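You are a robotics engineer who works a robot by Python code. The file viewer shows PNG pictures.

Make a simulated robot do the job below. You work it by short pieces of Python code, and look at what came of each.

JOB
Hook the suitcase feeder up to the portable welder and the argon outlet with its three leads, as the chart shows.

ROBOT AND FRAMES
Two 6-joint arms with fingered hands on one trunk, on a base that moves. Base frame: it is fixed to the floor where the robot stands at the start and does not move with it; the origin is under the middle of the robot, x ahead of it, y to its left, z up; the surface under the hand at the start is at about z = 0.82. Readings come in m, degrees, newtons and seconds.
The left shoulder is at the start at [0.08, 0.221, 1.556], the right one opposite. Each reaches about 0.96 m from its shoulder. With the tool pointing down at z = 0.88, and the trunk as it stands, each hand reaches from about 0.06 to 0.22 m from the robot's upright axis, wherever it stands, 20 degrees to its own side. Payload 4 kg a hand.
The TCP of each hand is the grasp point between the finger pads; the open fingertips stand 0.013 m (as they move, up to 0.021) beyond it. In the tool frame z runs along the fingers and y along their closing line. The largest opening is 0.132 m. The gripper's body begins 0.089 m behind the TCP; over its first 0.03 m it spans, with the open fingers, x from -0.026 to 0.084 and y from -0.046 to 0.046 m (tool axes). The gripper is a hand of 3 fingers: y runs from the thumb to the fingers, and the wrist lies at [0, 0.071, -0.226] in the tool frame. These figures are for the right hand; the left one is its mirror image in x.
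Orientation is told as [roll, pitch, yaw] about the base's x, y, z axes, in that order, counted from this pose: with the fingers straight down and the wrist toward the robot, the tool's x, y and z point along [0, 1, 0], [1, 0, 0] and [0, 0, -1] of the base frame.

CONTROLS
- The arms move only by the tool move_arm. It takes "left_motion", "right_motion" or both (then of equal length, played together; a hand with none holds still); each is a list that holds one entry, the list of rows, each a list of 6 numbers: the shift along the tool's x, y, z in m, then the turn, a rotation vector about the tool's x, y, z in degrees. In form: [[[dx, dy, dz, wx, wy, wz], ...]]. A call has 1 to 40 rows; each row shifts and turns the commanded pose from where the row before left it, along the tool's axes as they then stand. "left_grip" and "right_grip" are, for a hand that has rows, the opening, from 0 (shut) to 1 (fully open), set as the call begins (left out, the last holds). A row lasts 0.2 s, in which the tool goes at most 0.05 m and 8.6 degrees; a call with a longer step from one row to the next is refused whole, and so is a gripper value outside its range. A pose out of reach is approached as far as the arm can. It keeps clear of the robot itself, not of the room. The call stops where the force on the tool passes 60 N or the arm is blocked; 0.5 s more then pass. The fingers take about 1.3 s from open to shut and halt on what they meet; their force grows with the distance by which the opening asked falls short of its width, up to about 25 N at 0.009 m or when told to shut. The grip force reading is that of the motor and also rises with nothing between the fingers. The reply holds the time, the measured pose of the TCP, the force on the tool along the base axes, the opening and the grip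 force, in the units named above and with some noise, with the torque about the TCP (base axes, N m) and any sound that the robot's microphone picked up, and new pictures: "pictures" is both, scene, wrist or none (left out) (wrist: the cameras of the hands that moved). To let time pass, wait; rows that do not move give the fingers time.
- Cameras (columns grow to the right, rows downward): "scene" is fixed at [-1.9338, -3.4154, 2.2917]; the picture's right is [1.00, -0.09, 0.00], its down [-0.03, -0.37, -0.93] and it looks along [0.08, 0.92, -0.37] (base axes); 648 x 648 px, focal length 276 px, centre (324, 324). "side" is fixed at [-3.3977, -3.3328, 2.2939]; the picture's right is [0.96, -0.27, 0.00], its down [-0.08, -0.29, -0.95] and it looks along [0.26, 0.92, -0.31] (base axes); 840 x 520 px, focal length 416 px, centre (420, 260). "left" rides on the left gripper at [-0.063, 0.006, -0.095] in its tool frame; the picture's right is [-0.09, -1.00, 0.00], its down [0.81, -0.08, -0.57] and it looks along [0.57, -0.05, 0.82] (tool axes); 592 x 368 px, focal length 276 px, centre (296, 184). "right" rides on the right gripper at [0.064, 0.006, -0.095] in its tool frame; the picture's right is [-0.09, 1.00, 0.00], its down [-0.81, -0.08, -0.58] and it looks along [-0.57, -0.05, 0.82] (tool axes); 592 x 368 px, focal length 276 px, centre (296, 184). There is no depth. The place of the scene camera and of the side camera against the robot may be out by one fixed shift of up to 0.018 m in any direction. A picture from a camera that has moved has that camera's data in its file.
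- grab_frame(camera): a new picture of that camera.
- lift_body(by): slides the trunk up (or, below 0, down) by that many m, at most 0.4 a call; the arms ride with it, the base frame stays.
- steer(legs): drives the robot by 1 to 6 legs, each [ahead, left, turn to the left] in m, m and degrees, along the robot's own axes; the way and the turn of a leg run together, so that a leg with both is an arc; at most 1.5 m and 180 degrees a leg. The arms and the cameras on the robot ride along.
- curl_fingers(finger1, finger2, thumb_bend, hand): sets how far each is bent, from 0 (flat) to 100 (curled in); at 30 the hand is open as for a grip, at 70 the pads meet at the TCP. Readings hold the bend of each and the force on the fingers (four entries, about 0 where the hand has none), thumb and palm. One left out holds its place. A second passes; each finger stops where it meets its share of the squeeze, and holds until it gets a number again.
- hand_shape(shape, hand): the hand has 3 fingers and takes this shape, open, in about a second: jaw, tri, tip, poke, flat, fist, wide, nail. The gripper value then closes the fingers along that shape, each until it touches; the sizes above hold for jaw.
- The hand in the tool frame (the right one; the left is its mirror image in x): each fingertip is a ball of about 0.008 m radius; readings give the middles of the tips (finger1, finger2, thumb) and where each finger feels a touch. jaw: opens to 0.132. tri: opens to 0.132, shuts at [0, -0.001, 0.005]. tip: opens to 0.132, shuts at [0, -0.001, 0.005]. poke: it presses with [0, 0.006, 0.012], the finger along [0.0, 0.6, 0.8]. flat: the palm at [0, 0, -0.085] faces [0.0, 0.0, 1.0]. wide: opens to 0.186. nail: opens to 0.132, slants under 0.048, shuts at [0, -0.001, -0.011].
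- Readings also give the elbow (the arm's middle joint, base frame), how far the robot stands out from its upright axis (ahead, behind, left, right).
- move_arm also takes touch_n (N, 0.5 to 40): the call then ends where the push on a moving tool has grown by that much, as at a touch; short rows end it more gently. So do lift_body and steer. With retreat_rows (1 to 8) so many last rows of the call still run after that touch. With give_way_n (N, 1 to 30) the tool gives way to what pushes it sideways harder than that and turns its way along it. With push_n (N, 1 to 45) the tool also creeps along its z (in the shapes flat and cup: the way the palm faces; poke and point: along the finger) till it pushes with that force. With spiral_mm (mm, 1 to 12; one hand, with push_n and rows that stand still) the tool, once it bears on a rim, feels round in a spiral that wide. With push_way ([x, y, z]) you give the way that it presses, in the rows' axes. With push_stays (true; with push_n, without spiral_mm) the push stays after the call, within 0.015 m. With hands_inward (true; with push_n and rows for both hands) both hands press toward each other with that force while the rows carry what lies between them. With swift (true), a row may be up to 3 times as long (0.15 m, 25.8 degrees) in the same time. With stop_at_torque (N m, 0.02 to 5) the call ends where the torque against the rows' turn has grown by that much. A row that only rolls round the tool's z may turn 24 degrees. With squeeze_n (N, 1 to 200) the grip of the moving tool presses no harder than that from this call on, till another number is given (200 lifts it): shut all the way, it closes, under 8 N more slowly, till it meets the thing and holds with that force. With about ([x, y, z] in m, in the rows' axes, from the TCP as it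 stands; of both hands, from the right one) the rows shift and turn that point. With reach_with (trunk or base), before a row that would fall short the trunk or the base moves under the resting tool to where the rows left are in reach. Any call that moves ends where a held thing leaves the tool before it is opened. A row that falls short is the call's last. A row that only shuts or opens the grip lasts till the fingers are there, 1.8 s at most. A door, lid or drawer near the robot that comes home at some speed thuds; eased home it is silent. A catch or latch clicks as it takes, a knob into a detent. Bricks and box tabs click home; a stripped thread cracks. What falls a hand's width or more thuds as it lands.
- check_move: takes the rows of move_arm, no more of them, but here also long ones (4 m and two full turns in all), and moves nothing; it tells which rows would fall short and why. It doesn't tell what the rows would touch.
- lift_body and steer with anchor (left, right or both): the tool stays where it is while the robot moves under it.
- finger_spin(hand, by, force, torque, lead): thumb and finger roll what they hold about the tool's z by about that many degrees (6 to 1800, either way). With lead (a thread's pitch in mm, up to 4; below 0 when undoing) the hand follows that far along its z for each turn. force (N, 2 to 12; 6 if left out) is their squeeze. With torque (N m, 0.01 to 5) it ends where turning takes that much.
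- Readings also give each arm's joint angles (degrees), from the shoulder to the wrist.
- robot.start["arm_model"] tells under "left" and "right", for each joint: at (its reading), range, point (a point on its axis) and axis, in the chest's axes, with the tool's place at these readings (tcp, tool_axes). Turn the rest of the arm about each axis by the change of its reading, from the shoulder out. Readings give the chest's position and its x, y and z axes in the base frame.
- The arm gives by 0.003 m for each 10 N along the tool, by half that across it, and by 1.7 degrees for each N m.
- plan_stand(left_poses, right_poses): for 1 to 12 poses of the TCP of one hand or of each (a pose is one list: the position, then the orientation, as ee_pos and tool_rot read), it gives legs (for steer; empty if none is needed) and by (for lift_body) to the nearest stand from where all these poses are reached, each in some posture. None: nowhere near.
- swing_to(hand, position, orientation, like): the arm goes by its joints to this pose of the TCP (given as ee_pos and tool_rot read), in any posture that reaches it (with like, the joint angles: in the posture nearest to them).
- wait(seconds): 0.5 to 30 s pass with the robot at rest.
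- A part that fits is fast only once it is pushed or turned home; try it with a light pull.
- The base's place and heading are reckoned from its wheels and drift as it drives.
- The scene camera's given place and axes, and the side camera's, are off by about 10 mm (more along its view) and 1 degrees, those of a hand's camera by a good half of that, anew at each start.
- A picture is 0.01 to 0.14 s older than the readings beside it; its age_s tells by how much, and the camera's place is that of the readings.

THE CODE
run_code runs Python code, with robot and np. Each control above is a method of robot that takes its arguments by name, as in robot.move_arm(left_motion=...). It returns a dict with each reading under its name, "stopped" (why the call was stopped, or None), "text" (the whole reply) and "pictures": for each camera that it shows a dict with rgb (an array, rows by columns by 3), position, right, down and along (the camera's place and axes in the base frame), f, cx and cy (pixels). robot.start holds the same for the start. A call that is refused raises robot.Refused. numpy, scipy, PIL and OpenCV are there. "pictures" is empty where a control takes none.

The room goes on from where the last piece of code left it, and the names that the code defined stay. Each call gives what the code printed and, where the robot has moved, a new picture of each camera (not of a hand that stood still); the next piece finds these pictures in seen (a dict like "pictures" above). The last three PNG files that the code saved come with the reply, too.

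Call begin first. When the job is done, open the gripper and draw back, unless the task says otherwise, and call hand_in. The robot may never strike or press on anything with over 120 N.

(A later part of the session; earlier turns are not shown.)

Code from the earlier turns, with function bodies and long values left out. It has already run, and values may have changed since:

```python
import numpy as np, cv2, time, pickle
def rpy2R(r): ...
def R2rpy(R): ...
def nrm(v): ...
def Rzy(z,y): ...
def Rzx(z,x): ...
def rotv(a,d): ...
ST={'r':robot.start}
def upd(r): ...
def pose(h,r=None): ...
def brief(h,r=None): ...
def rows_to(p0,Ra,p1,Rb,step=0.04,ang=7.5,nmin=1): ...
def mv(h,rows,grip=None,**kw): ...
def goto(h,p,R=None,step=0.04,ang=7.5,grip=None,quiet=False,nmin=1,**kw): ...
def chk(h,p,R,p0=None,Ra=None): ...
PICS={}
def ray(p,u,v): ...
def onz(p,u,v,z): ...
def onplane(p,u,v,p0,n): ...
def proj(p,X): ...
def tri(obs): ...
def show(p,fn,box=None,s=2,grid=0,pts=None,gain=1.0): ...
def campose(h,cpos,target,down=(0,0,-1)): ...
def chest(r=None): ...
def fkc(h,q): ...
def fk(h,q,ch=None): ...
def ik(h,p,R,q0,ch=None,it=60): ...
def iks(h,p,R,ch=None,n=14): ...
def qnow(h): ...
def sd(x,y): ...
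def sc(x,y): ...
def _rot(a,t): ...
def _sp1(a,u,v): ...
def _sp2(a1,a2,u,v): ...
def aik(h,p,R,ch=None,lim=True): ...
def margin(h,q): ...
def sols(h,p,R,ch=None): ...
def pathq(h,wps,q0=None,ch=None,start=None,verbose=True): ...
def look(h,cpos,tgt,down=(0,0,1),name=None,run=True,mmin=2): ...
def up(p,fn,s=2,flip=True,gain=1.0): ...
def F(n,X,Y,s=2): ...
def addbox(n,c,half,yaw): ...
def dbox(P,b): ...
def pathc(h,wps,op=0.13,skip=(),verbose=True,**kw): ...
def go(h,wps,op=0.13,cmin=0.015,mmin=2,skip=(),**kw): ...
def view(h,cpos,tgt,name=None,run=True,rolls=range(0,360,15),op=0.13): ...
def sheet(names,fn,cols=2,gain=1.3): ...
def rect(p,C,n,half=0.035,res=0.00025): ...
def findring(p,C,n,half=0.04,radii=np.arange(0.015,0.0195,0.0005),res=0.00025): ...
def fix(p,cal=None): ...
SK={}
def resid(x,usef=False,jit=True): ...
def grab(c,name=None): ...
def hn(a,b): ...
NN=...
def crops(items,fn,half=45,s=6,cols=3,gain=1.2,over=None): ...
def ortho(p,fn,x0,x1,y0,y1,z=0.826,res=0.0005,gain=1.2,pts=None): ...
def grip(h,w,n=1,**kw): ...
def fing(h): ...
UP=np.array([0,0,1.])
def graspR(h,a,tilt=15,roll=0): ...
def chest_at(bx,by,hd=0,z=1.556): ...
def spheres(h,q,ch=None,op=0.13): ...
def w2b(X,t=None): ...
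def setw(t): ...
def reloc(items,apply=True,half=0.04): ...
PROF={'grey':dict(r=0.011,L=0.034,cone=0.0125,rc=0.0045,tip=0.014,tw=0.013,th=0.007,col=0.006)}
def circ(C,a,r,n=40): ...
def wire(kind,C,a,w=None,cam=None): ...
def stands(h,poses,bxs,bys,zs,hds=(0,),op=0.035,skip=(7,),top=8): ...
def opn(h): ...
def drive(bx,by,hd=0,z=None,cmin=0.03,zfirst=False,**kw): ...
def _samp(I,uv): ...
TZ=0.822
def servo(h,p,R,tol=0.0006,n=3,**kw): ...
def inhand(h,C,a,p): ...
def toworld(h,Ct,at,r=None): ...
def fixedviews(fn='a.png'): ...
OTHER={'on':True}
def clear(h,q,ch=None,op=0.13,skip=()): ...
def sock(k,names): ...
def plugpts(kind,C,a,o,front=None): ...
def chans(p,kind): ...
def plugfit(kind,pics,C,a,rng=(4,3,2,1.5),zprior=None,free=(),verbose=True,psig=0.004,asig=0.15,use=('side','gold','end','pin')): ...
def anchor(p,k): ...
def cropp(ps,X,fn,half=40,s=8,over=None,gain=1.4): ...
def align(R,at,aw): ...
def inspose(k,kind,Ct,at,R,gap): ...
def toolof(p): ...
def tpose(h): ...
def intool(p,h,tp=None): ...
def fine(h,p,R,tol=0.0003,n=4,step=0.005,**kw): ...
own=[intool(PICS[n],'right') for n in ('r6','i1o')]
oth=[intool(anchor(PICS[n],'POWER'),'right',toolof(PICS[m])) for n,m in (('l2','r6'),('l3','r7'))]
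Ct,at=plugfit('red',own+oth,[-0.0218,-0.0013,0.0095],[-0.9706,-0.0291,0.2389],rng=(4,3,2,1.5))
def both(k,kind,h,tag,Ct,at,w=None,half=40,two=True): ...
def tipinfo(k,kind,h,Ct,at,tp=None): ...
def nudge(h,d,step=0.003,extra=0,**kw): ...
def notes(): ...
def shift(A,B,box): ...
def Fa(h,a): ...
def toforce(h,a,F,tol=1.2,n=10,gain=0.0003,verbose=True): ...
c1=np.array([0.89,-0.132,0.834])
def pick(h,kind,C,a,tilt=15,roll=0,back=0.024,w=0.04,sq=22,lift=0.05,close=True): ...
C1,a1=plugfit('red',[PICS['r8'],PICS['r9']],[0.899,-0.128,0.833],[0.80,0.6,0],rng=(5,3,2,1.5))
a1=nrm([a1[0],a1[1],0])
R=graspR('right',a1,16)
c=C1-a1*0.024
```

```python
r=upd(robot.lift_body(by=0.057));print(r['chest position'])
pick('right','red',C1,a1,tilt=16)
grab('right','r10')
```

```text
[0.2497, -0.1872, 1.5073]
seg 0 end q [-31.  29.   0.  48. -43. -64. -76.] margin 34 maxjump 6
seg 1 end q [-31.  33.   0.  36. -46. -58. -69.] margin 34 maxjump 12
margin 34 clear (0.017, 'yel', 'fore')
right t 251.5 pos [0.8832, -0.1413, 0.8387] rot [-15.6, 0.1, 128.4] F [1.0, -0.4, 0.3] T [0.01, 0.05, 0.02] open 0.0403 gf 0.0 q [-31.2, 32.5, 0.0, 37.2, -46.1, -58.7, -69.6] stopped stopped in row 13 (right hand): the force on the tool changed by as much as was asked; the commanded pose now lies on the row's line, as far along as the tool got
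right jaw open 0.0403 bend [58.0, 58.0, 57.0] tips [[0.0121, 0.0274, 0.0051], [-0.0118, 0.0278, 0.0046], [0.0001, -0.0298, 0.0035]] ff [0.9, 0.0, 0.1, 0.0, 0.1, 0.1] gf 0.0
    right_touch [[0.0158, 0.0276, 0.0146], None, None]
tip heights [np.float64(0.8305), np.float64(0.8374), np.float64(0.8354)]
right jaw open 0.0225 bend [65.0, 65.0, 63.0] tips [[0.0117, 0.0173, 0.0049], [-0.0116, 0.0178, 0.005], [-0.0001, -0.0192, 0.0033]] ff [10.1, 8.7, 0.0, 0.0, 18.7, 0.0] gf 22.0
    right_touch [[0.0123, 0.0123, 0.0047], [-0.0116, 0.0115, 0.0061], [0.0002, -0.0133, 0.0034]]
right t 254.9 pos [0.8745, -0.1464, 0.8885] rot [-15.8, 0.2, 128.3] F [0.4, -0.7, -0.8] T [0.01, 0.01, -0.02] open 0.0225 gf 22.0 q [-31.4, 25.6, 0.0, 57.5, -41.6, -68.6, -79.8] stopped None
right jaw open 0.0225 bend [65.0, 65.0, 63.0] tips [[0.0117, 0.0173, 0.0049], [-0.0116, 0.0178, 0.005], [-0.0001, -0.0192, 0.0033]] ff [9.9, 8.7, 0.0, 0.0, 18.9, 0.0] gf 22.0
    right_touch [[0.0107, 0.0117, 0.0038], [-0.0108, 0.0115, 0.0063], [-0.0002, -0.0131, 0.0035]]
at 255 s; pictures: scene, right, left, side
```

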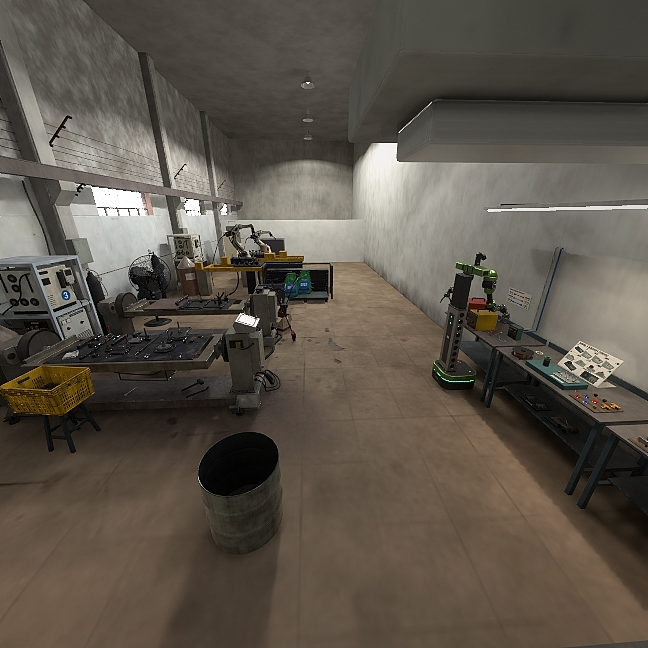

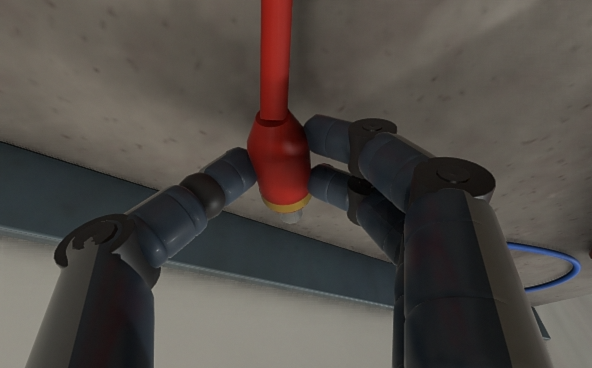

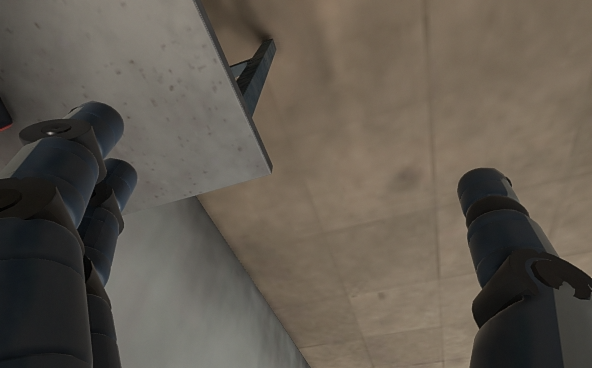

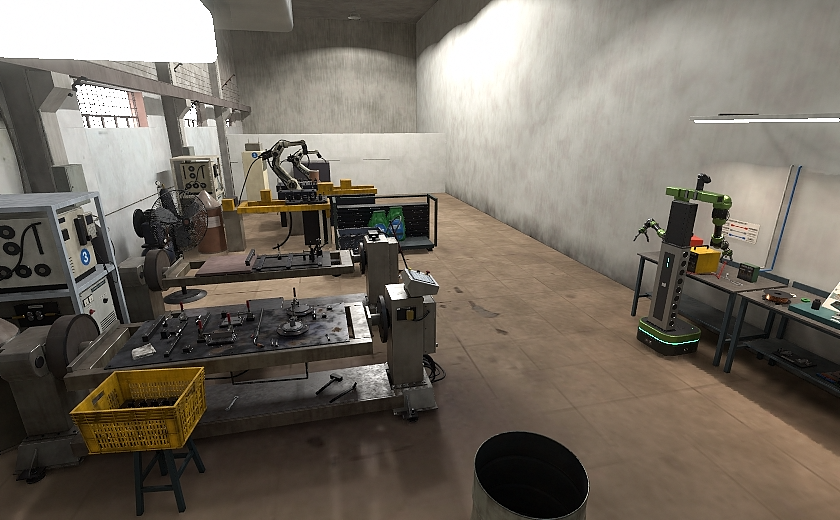

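```python
aW=-NN['PLUS'];RW=graspR('right',aW,16)
OTHER['on']=False
stands('right',[(SK['PLUS']-aW*0.025+[0,0,0.005],RW),(SK['PLUS']-aW*0.10+[0,0,0.005],RW)],[-0.1,0,0.1],[0.4,0.5,0.6,0.7,0.8],[1.556],hds=(0,-20),skip=(6,7),top=14)
OTHER['on']=True
pp,R=pose('right')
go('right',[([0.83,-0.21,1.0],R),([0.73,-0.33,1.10],graspR('right',[0.85,0.52,0]))],op=0.024,step=0.025,ang=5)
drive(0.05,-0.2,0,1.556);fixedviews('a.png')
drive(-0.2,-0.2);brief('right');fing('right');fixedviews('b.png')
```

```text
(26, (-0.1, 0.7, 1.556, 0), (0.026, 'red', 'flange'), [[6, 36, 0, 33, -45, -75, -51], [3, 18, 0, 62, -43, -85, -57]])
(26, (0, 0.7, 1.556, 0), (0.026, 'red', 'flange'), [[7, 13, 0, 69, -43, -84, -61], [4, 1, 0, 84, -43, -88, -61]])
(26, (0, 0.7, 1.556, -20), (0.026, 'red', 'flange'), [[-16, 29, 0, 44, -44, -79, -54], [-19, 15, 0, 67, -42, -87, -57]])
(26, (0, 0.8, 1.556, 0), (0.026, 'red', 'flange'), [[19, 17, 0, 63, -43, -74, -69], [18, 4, 0, 80, -43, -78, -71]])
(26, (0, 0.8, 1.556, -20), (0.026, 'red', 'flange'), [[-5, 34, 0, 36, -46, -69, -59], [-7, 17, 0, 64, -43, -78, -65]])
(26, (0.1, 0.7, 1.556, 0), (0.026, 'red', 'flange'), [[9, -3, 0, 89, -43, -85, -65], [5, -14, 0, 99, -43, -87, -62]])
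(26, (0.1, 0.8, 1.556, 0), (0.026, 'red', 'flange'), [[24, 1, 0, 84, -42, -75, -76], [24, -10, 0, 96, -42, -75, -76]])
(26, (0.1, 0.8, 1.556, -20), (0.026, 'red', 'flange'), [[-2, 13, 0, 69, -43, -76, -70], [-3, 1, 0, 84, -43, -79, -71]])
(25, (0.1, 0.7, 1.556, -20), (0.026, 'red', 'flange'), [[-15, 9, 0, 74, -43, -85, -61], [-18, -2, 0, 87, -42, -90, -60]])
(23, (-0.1, 0.6, 1.556, 0), (0.026, 'red', 'flange'), [[-5, 35, 0, 34, -42, -82, -44], [-9, 19, 0, 60, -41, -92, -48]])
(21, (0, 0.6, 1.556, -20), (0.026, 'red', 'flange'), [[-26, 30, 0, 44, -42, -86, -46], [-31, 16, 0, 65, -40, -94, -48]])
(17, (0, 0.6, 1.556, 0), (0.026, 'red', 'flange'), [[-6, 13, 0, 69, -42, -92, -52], [-11, 2, 0, 83, -41, -98, -50]])
(16, (0, 0.5, 1.556, -20), (0.026, 'red', 'flange'), [[-37, 36, 0, 33, -39, -89, -36], [-42, 22, 0, 57, -37, -99, -37]])
(15, (0.1, 0.6, 1.556, 0), (0.026, 'red', 'flange'), [[-7, -3, 0, 89, -41, -96, -53], [-15, -12, 0, 98, -40, -100, -47]])
seg 0 end q [-27.  14.   0.  93. -37. -85. -99.] margin 30 maxjump 7
seg 1 end q [ -18.    1.    0.  128.  -37. -102. -114.] margin 13 maxjump 7
margin 13 clear (0.047, 'yel', 'cam')
right t 256.6 pos [0.8297, -0.2108, 0.9969] rot [-15.8, 0.2, 128.3] F [0.9, 0.5, -1.1] T [-0.01, 0.02, -0.01] open 0.0225 gf 21.7 q [-27.5, 13.0, 0.0, 94.1, -36.8, -84.8, -98.4] stopped None
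right t 258.7 pos [0.7305, -0.3317, 1.1003] rot [-15.1, -0.2, 121.4] F [-0.2, -0.7, -1.0] T [0.0, 0.01, -0.02] open 0.0219 gf 21.9 q [-18.4, 0.5, 0.0, 128.5, -36.6, -101.9, -113.4] stopped None
drive clear (9,)
base [0.0513, -0.2003, 0.9] None
lift None [0.0552, -0.1988, 1.5546]
drive clear (9,)
base [-0.2001, -0.2043, 0.5] None
right t 264.7 pos [0.2847, -0.3399, 1.1477] rot [-15.0, -0.3, 121.1] F [0.1, 0.5, -1.9] T [0.03, 0.02, -0.02] open 0.022 gf 22.0 q [-18.5, 0.6, 0.0, 128.5, -36.7, -102.0, -113.5] stopped None
right jaw open 0.022 bend [65.0, 65.0, 63.0] tips [[0.0117, 0.0173, 0.0049], [-0.0119, 0.0151, 0.004], [-0.0001, -0.0192, 0.0033]] ff [9.9, 8.6, 0.1, 0.1, 18.7, 0.1] gf 22.0
    right_touch [[0.0112, 0.0115, 0.0043], [-0.0111, 0.0113, 0.0059], [-0.0003, -0.0129, 0.0042]]
at 265 s; pictures: scene, right, left, side, a.png, b.png
```

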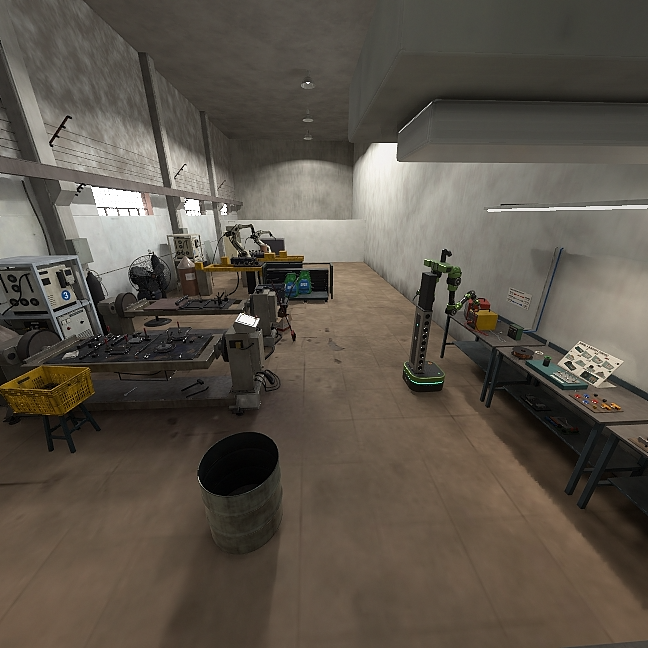

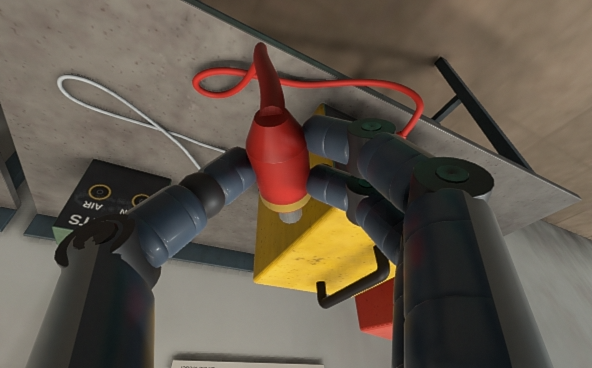

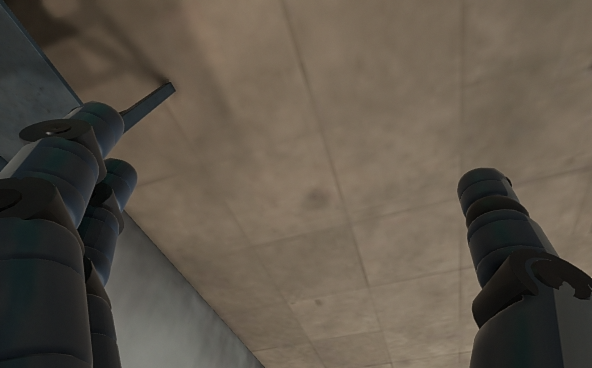

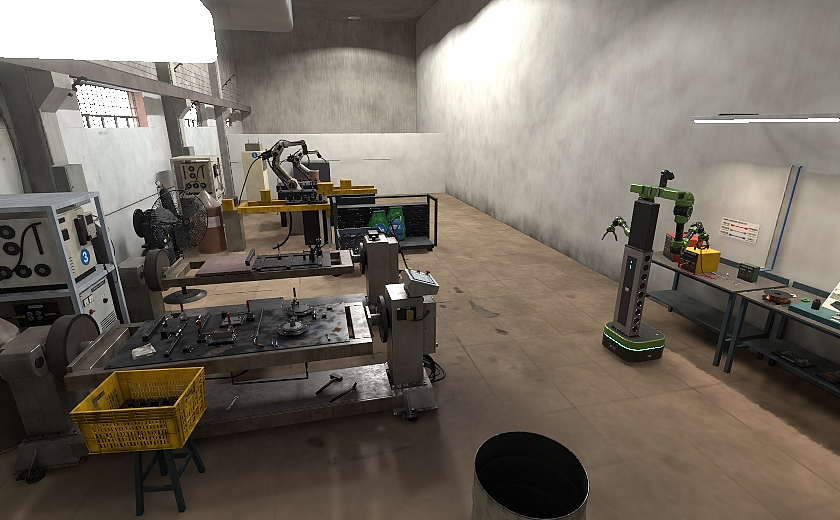

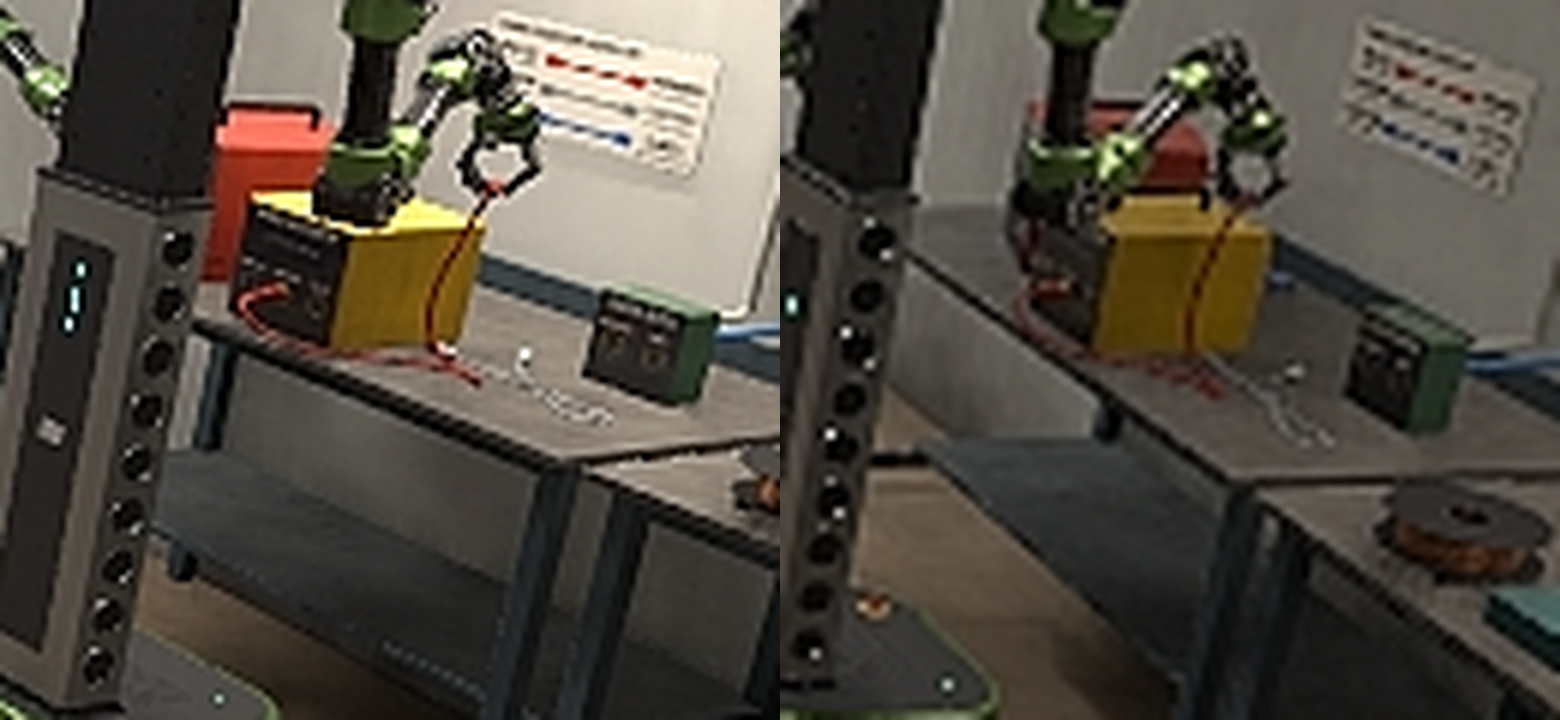

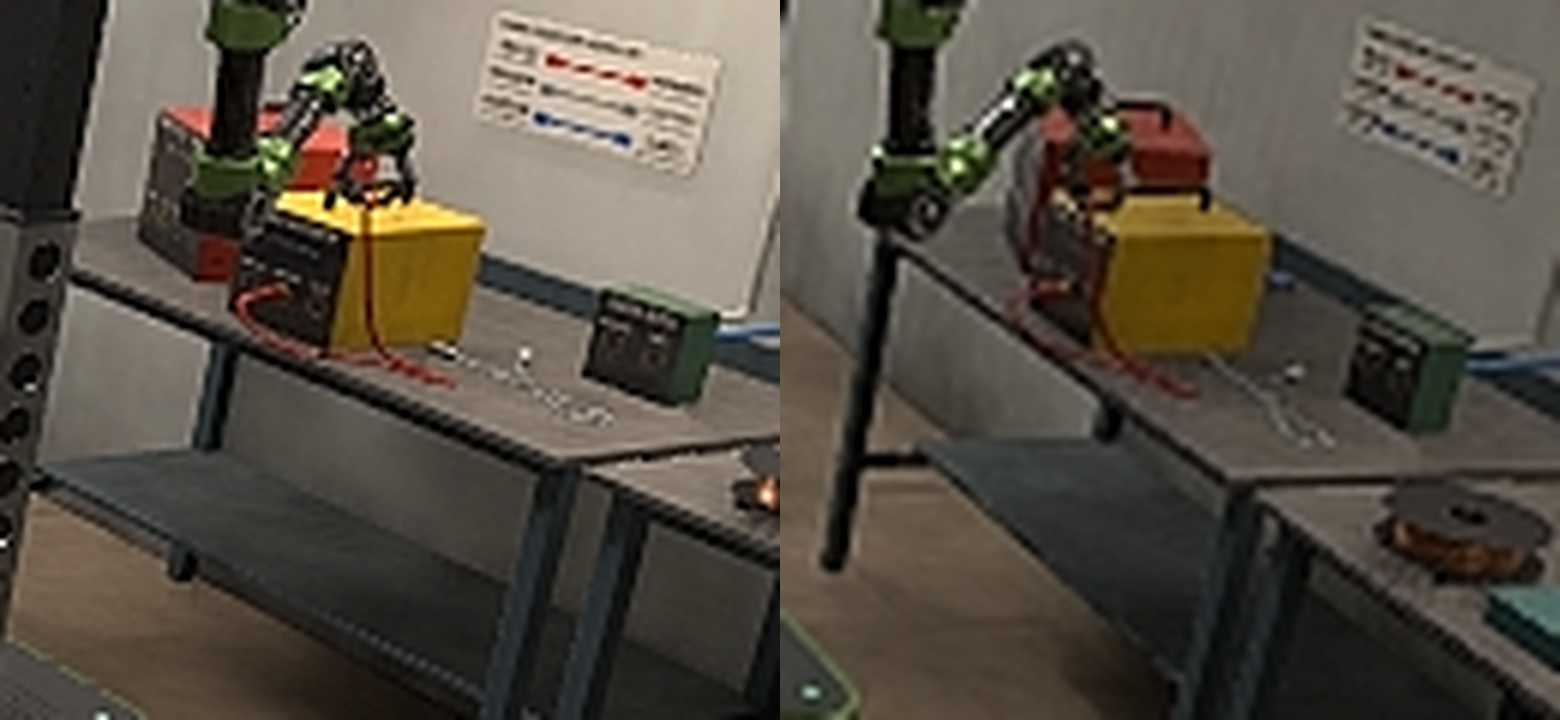

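```python
go('right',[([0.27,-0.33,1.0],graspR('right',[0.95,0.3,0],16))],op=0.024,step=0.02,ang=4)
drive(-0.29,-0.2);drive(-0.29,0.1);upd(robot.wait(seconds=1));fixedviews('a.png');fing('right')
drive(-0.27,0.45);upd(robot.wait(seconds=1));brief('right');fing('right');fixedviews('b.png')
```

```text
seg 0 end q [-23.  -6.   0. 109. -41. -91. -83.] margin 15 maxjump 4
margin 15 clear (0.102, 'column', 'upper')
right t 267.6 pos [0.2673, -0.3309, 1.0022] rot [-16.0, 0.0, 107.5] F [-0.4, 0.2, -1.1] T [0.03, 0.01, 0.03] open 0.022 gf 22.0 q [-23.3, -6.9, 0.0, 109.9, -41.4, -91.5, -83.3] stopped None
drive clear (9,)
base [-0.294, -0.1917, 0.4] None
drive clear (9,)
base [-0.2839, 0.0877, 0.2] None
right jaw open 0.0219 bend [65.0, 65.0, 63.0] tips [[0.0122, 0.0164, 0.0047], [-0.0119, 0.0151, 0.004], [-0.0001, -0.0192, 0.0033]] ff [10.1, 8.5, 0.1, 0.1, 19.0, 0.0] gf 22.1
    right_touch [[0.0114, 0.011, 0.0042], [-0.0113, 0.0106, 0.0058], [0.0009, -0.0134, 0.004]]
drive clear (9,)
base [-0.2705, 0.4484, 0.5] None
right t 278.8 pos [0.2007, 0.3172, 1.0017] rot [-16.3, -0.1, 107.6] F [0.1, 0.3, -0.6] T [-0.02, 0.0, 0.02] open 0.0219 gf 22.0 q [-23.3, -6.8, 0.0, 109.8, -41.4, -91.4, -83.3] stopped None
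right jaw open 0.0219 bend [65.0, 65.0, 63.0] tips [[0.0122, 0.0164, 0.0047], [-0.0119, 0.0151, 0.004], [-0.0001, -0.0192, 0.0033]] ff [10.1, 8.5, 0.0, 0.0, 18.9, 0.0] gf 22.0
    right_touch [[0.0116, 0.0107, 0.0037], [-0.0114, 0.0106, 0.0058], [0.0005, -0.0136, 0.0039]]
at 279 s; pictures: scene, right, left, side, a.png, b.png
```

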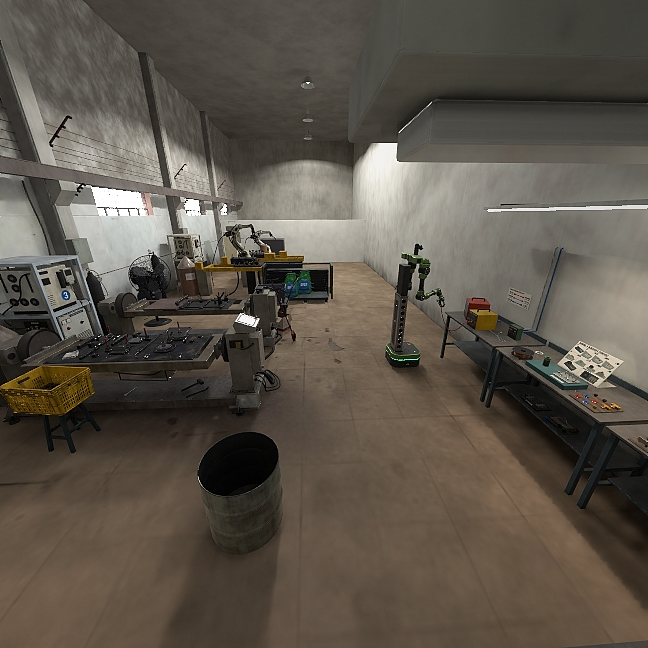

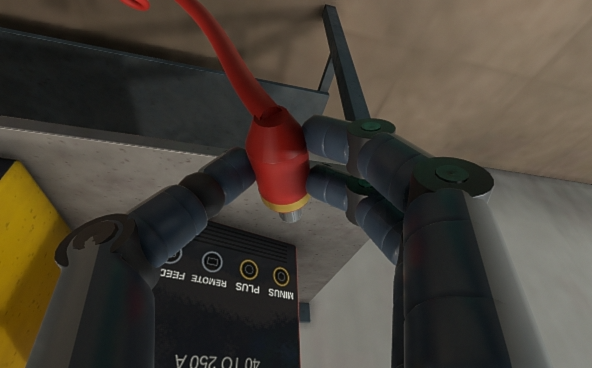

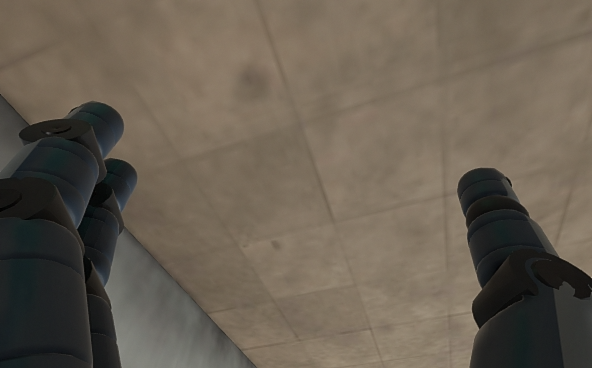

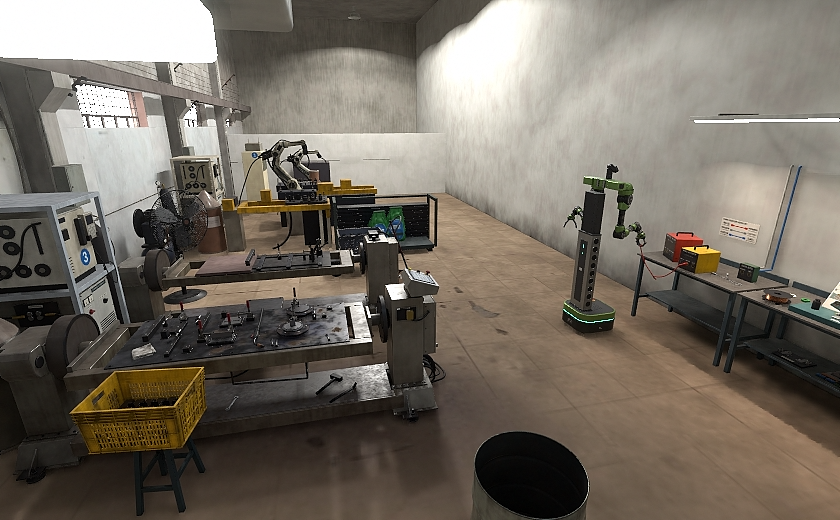

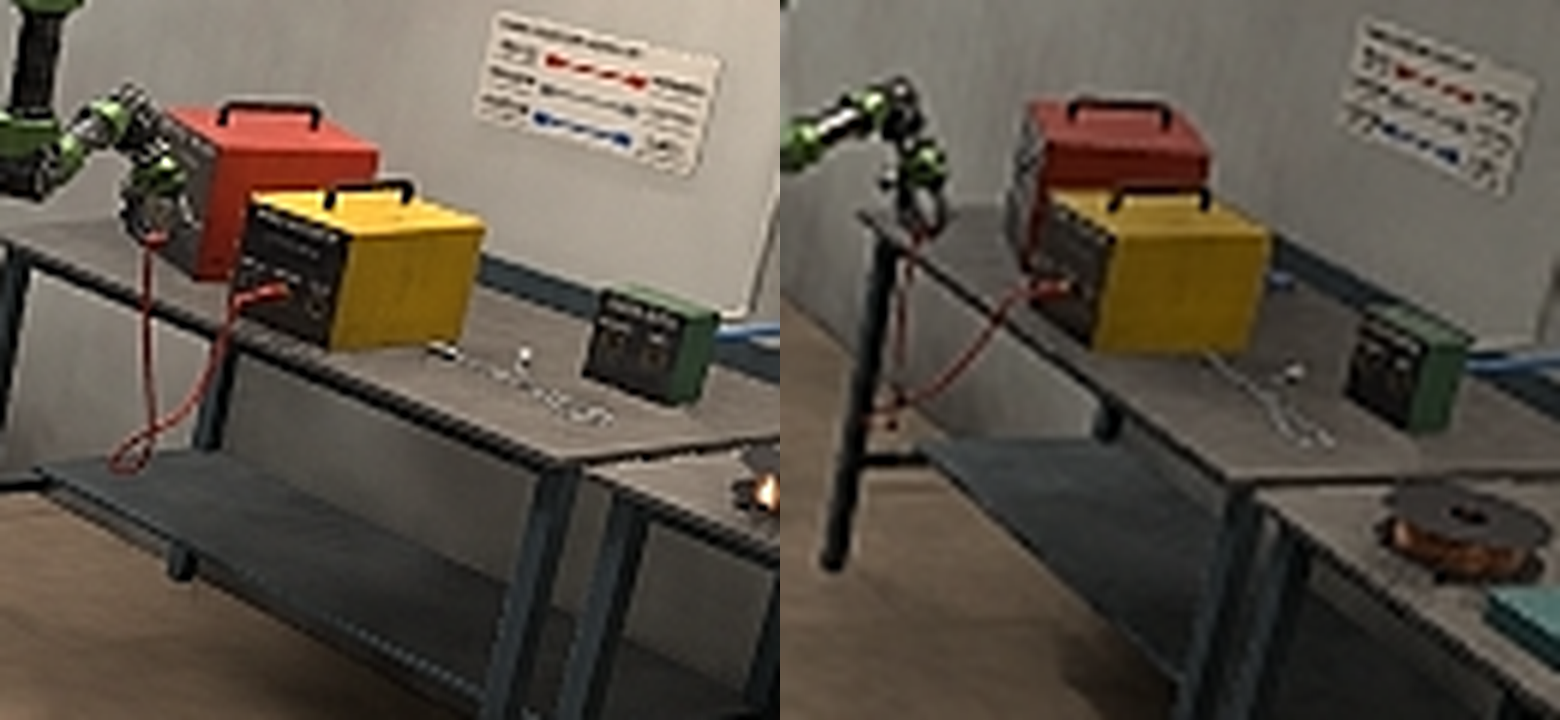

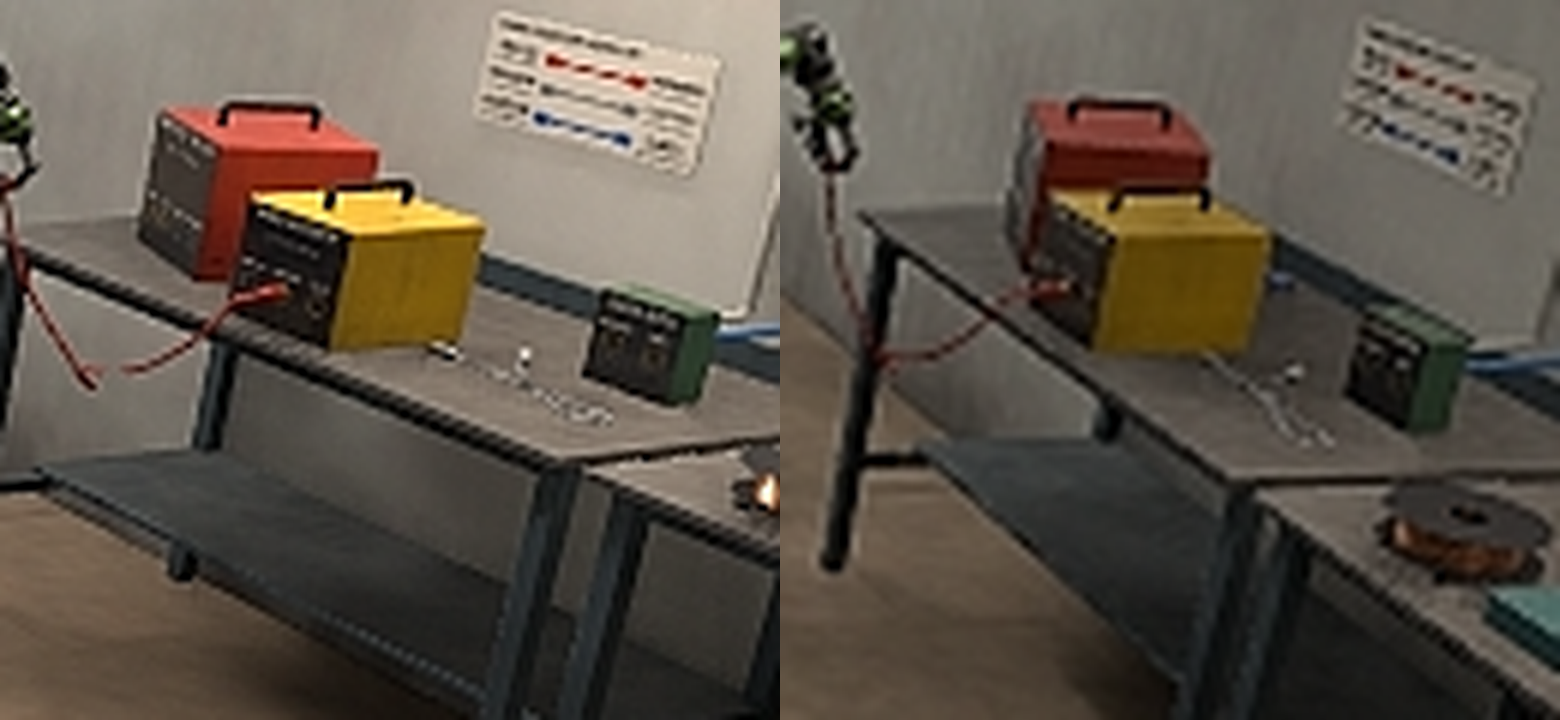

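```python
drive(-0.07,0.50);brief('right')
go('right',[([0.42,0.37,0.94],graspR('right',[1,0.05,0],16))],op=0.024,step=0.02,ang=4)
def adrive(bx,by,h,hd=None):
    x,y,h0=ST['r']['robot x, y, heading'];d=rotv(UP,-h0)@np.array([bx-x,by-y,0])
    legs=[[float(d[0]),float(d[1]),0]]+([[0,0,float(hd-h0)]] if hd is not None else [])
    r=upd(robot.steer(legs=legs,anchor=h));print('base',r['robot x, y, heading'],r['stopped']);brief(h)
adrive(0.02,0.72,'right')
go('right',[(SK['PLUS']-aW*0.10+[0,0,-0.015],RW)],op=0.024,step=0.02,ang=4)
p=grab('right','w1');reloc([('w1',['REMOTE','PLUS','MINUS'])],apply=False,half=0.05)
```

```text
drive clear (9,)
base [-0.0708, 0.4993, 0.3] None
right t 282.6 pos [0.403, 0.3657, 1.0018] rot [-16.3, -0.1, 107.5] F [-0.4, 0.2, -1.0] T [0.0, 0.0, -0.02] open 0.0219 gf 22.1 q [-23.3, -6.9, 0.0, 109.8, -41.4, -91.4, -83.3] stopped None
seg 0 end q [-24.  -0.   0.  93. -43. -94. -65.] margin 21 maxjump 6
margin 21 clear (0.103, 'column', 'upper')
right t 284.0 pos [0.4188, 0.3721, 0.9415] rot [-16.1, 0.1, 92.8] F [0.3, -0.2, -1.4] T [0.01, -0.01, -0.02] open 0.0219 gf 21.9 q [-24.9, -1.1, 0.0, 93.8, -42.7, -94.8, -64.5] stopped None
base [0.017, 0.7246, 0.9] None
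right t 289.3 pos [0.4198, 0.3794, 0.9401] rot [-16.0, 0.1, 93.4] F [0.1, 0.3, -1.9] T [0.0, -0.05, -0.02] open 0.0219 gf 22.1 q [14.1, -19.1, 0.0, 110.1, -36.8, -68.1, -93.6] stopped None
seg 0 end q [  8.  -1.   0.  83. -43. -83. -62.] margin 32 maxjump 6
margin 32 clear (0.043, 'table', 'tip')
right t 291.3 pos [0.4921, 0.3675, 0.8797] rot [-16.0, 0.3, 66.2] F [0.1, -1.0, -0.7] T [-0.02, 0.03, 0.0] open 0.0219 gf 21.4 q [8.3, -1.3, 0.0, 83.7, -43.1, -83.3, -62.1] stopped None
w1 REMOTE r 0.0155 s 3889 off mm [0.7 1.6 0.3]
w1 PLUS r 0.0155 s 4332 off mm [ 0.8  1.7 -0.3]
w1 MINUS r 0.015 s 1746 off mm [ 0.8  1.7 -0.9]
world shift mm [6.1597 7.1773] deg 0.9638794546724011 res px [ 0.  -0.4 -0.5  0.1  0.5  0.6]
at 291 s; pictures: scene, right, left, side
```

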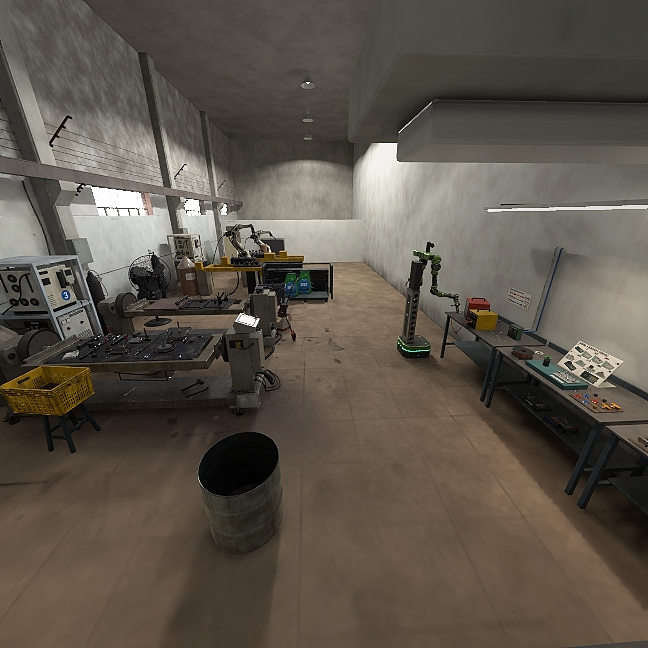

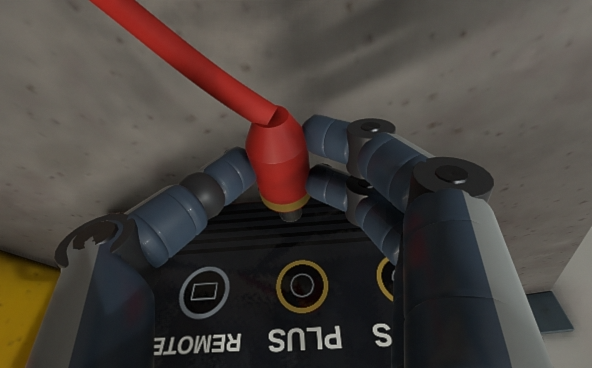

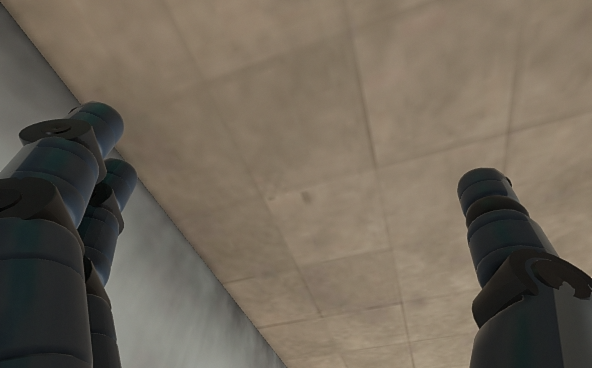

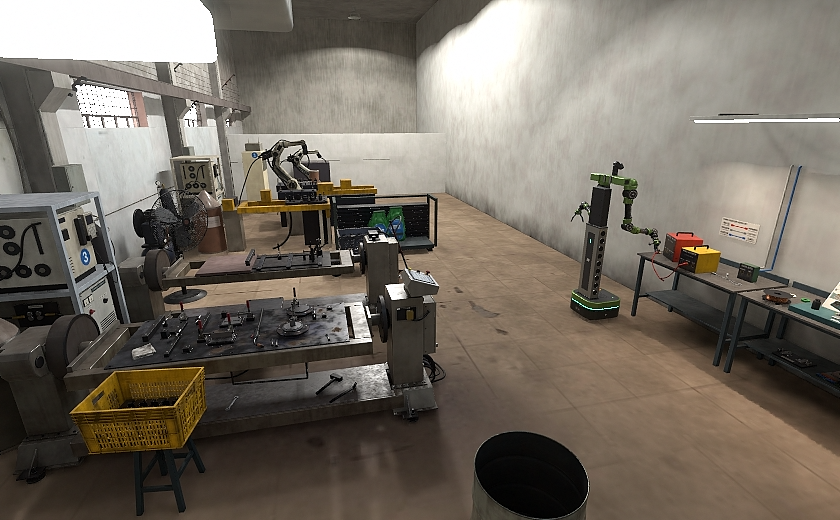

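```python
reloc([('w1',['REMOTE','PLUS'])],apply=True,half=0.035)
go('left',[([0.35,1.2,1.05],rpy2R([0,0,-70])),([0.48,0.85,1.0],rpy2R([15,0,-130]))])
for cpos in ([0.56,0.60,0.92],[0.55,0.58,0.93]):
    p=view('left',cpos,SK['PLUS']-aW*0.03,'w1x')
    if p is not None: break
go('right',[(SK['PLUS']-aW*0.06+[0,0,-0.015],RW)],op=0.024,step=0.02,ang=4)
grab('right','w2');grab('left','w2x')
cropp([intool(PICS['r6'],'right'),intool(PICS['w2'],'right')],Ct-at*0.012,'a.png',half=65,s=5,over=wire('red',Ct,at))
```

```text
w1 REMOTE r 0.0155 s 3889 off mm [0.7 1.6 0.3]
w1 PLUS r 0.0155 s 4332 off mm [ 0.8  1.7 -0.3]
world shift mm [3.0164 7.0006] deg 0.4771952830957355 res px [ 0.2 -0.5 -0.2  0.3]
seg 0 end q [  33.   -5.    0.  117.  -39.  -99. -115.] margin 16 maxjump 3
seg 1 end q [ -22.  -10.    0.  112.  -34.  -77. -104.] margin 17 maxjump 3
margin 16 clear (0.068, 'column', 'upper')
left t 293.5 pos [0.3497, 1.2005, 1.0522] rot [-0.3, 0.4, -69.8] F [0.4, -0.3, -0.1] T [0.0, 0.02, -0.04] open 0.1316 gf 0.0 q [33.0, -4.9, 0.0, 117.8, -39.5, -99.1, -115.2] stopped None
left t 296.9 pos [0.4804, 0.8463, 0.9986] rot [15.3, 0.2, -130.0] F [0.0, 0.3, -0.7] T [0.01, 0.01, 0.0] open 0.1316 gf 0.1 q [-22.5, -10.0, 0.0, 112.4, -34.3, -76.7, -102.6] stopped None
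view roll 15 margin 36 clear 0.037 [0.5593 0.4867 0.9062] [ 48.0714  19.0022 174.0388]
seg 0 end q [ -38.   23.    0.   38.  -22.   14. -113.] margin 36 maxjump 11
margin 36 clear (0.037, 'red', 'tip')
left t 299.6 pos [0.5616, 0.489, 0.9027] rot [48.3, 19.1, 174.2] F [0.1, 0.7, 0.1] T [0.02, 0.01, -0.01] open 0.1316 gf 0.0 q [-38.0, 22.6, 0.0, 38.0, -20.0, 14.7, -115.0] stopped None
seg 0 end q [  9.   5.   0.  76. -43. -82. -62.] margin 33 maxjump 8
margin 33 clear (0.043, 'table', 'tip')
right t 301.6 pos [0.5304, 0.3565, 0.8788] rot [-16.2, -0.4, 65.9] F [-0.4, -0.6, -0.1] T [-0.01, 0.0, 0.03] open 0.0221 gf 22.0 q [9.3, 4.5, 0.0, 77.3, -42.7, -82.1, -62.0] stopped None
at 302 s; pictures: scene, right, left, side, a.png
```

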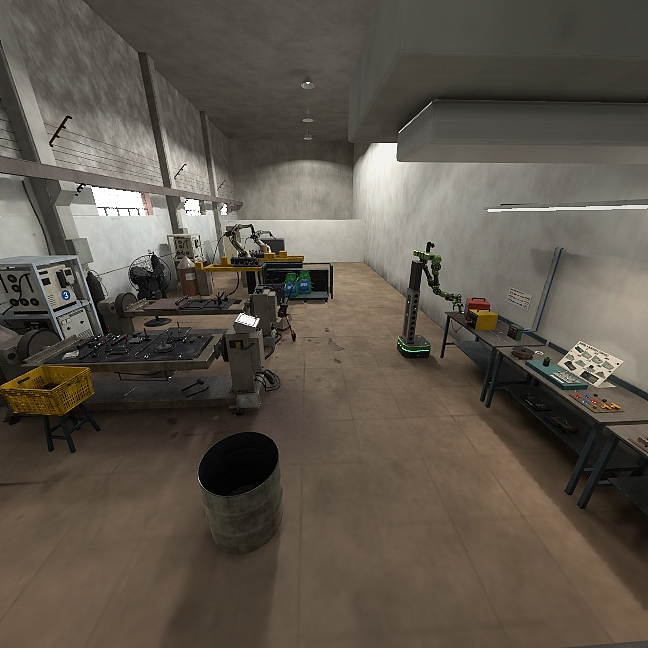

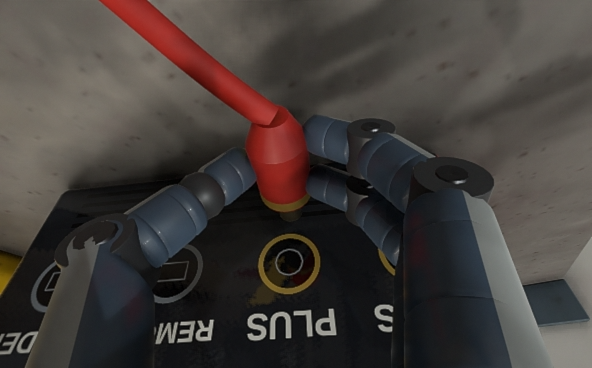

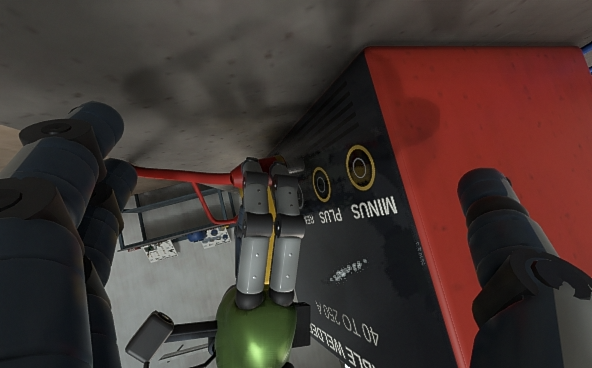

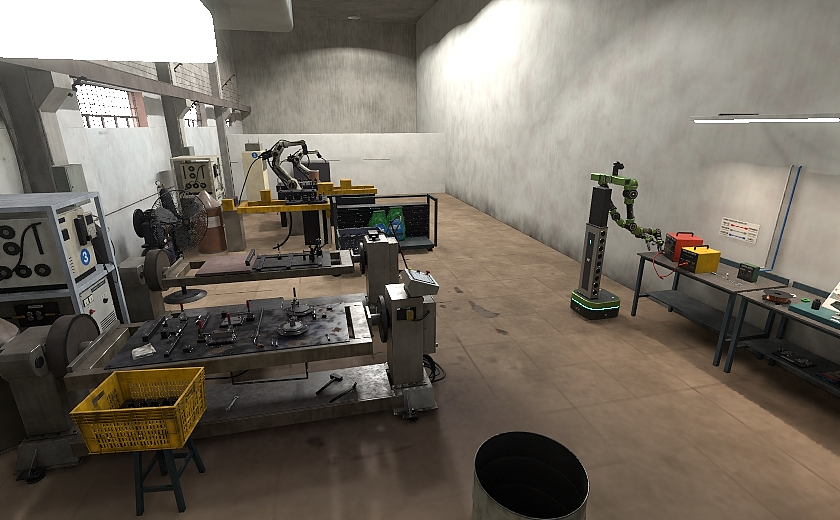

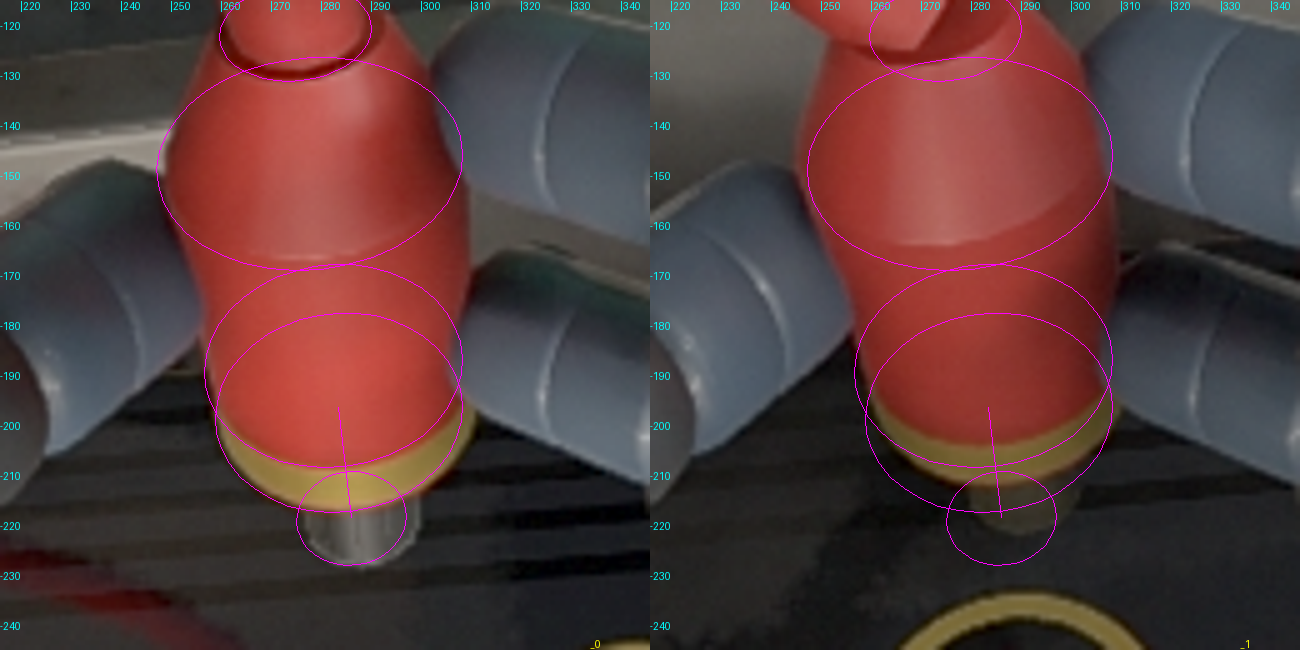

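```python
src=open('h7.py').read().replace("if hid: continue","if hid and ty!='gold': continue")
src=src[:src.index('def intool')]+src[src.index('def plugfit'):]
open('h7b.py','w').write(src);exec(src)
X=sock('PLUS',['w1','w2','w2x','w1x'])
print('old plug, new fit:');plugfit('red',own+oth,[-0.0219,-0.0015,0.0099],[-0.9617,-0.04,0.2686],rng=(3,2,1.5))
def fit2(kind,h,k,tags,Ct,at,rng=(5,4,3,2,1.5),half=40,w=None,**kw):
    A=[intool(PICS[t],h) for t in tags];B=[intool(anchor(PICS[t+'x'],k),h,toolof(PICS[t])) for t in tags]
    Ct,at=plugfit(kind,A+B,Ct,at,rng=rng,**kw)
    cropp([A[-1],B[-1]],Ct,'a.png',half=half,s=int(360/half),over=wire(kind,Ct,at,w),gain=1.7)
    return Ct,at
Ct,at=fit2('red','right','PLUS',['w2'],[-0.0215,-0.0012,0.0115],[-0.955,-0.01,0.3])
```

```text
w1 r 0.0155 s 4345 off [ 0.   0.1 -0.2]
w2 r 0.016 s 3847 off [-0.4 -0.9 -0.4]
w2x r 0.016 s 3753 off [-3.  -6.9  0. ]
w1x r 0.016 s 3506 off [-3.  -6.9  0.2]
PLUS [0.5804 0.3293 0.8956] off [-3.6  1.4  0.9] [array([-0.7, -0.2]), array([ 0.8, -0.6]), array([0.1, 0.3]), array([0.1, 0. ])]
old plug, new fit:
red C [-0.022  -0.0024  0.0098] a [-0.9627 -0.0509  0.2658] n [41, 41, 43, 36] med px 0.27 sd mm [0.09 0.09 0.08] deg [0.2 0.2] {}
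anchor PLUS s 3753 px [-3.5  1.5]
red C [-0.0208 -0.0011  0.0122] a [-0.9561  0.0088  0.2929] n [39, 30] med px 0.28 sd mm [0.13 0.14 0.14] deg [0.3 0.3] {}
at 302 s; pictures: a.png
```

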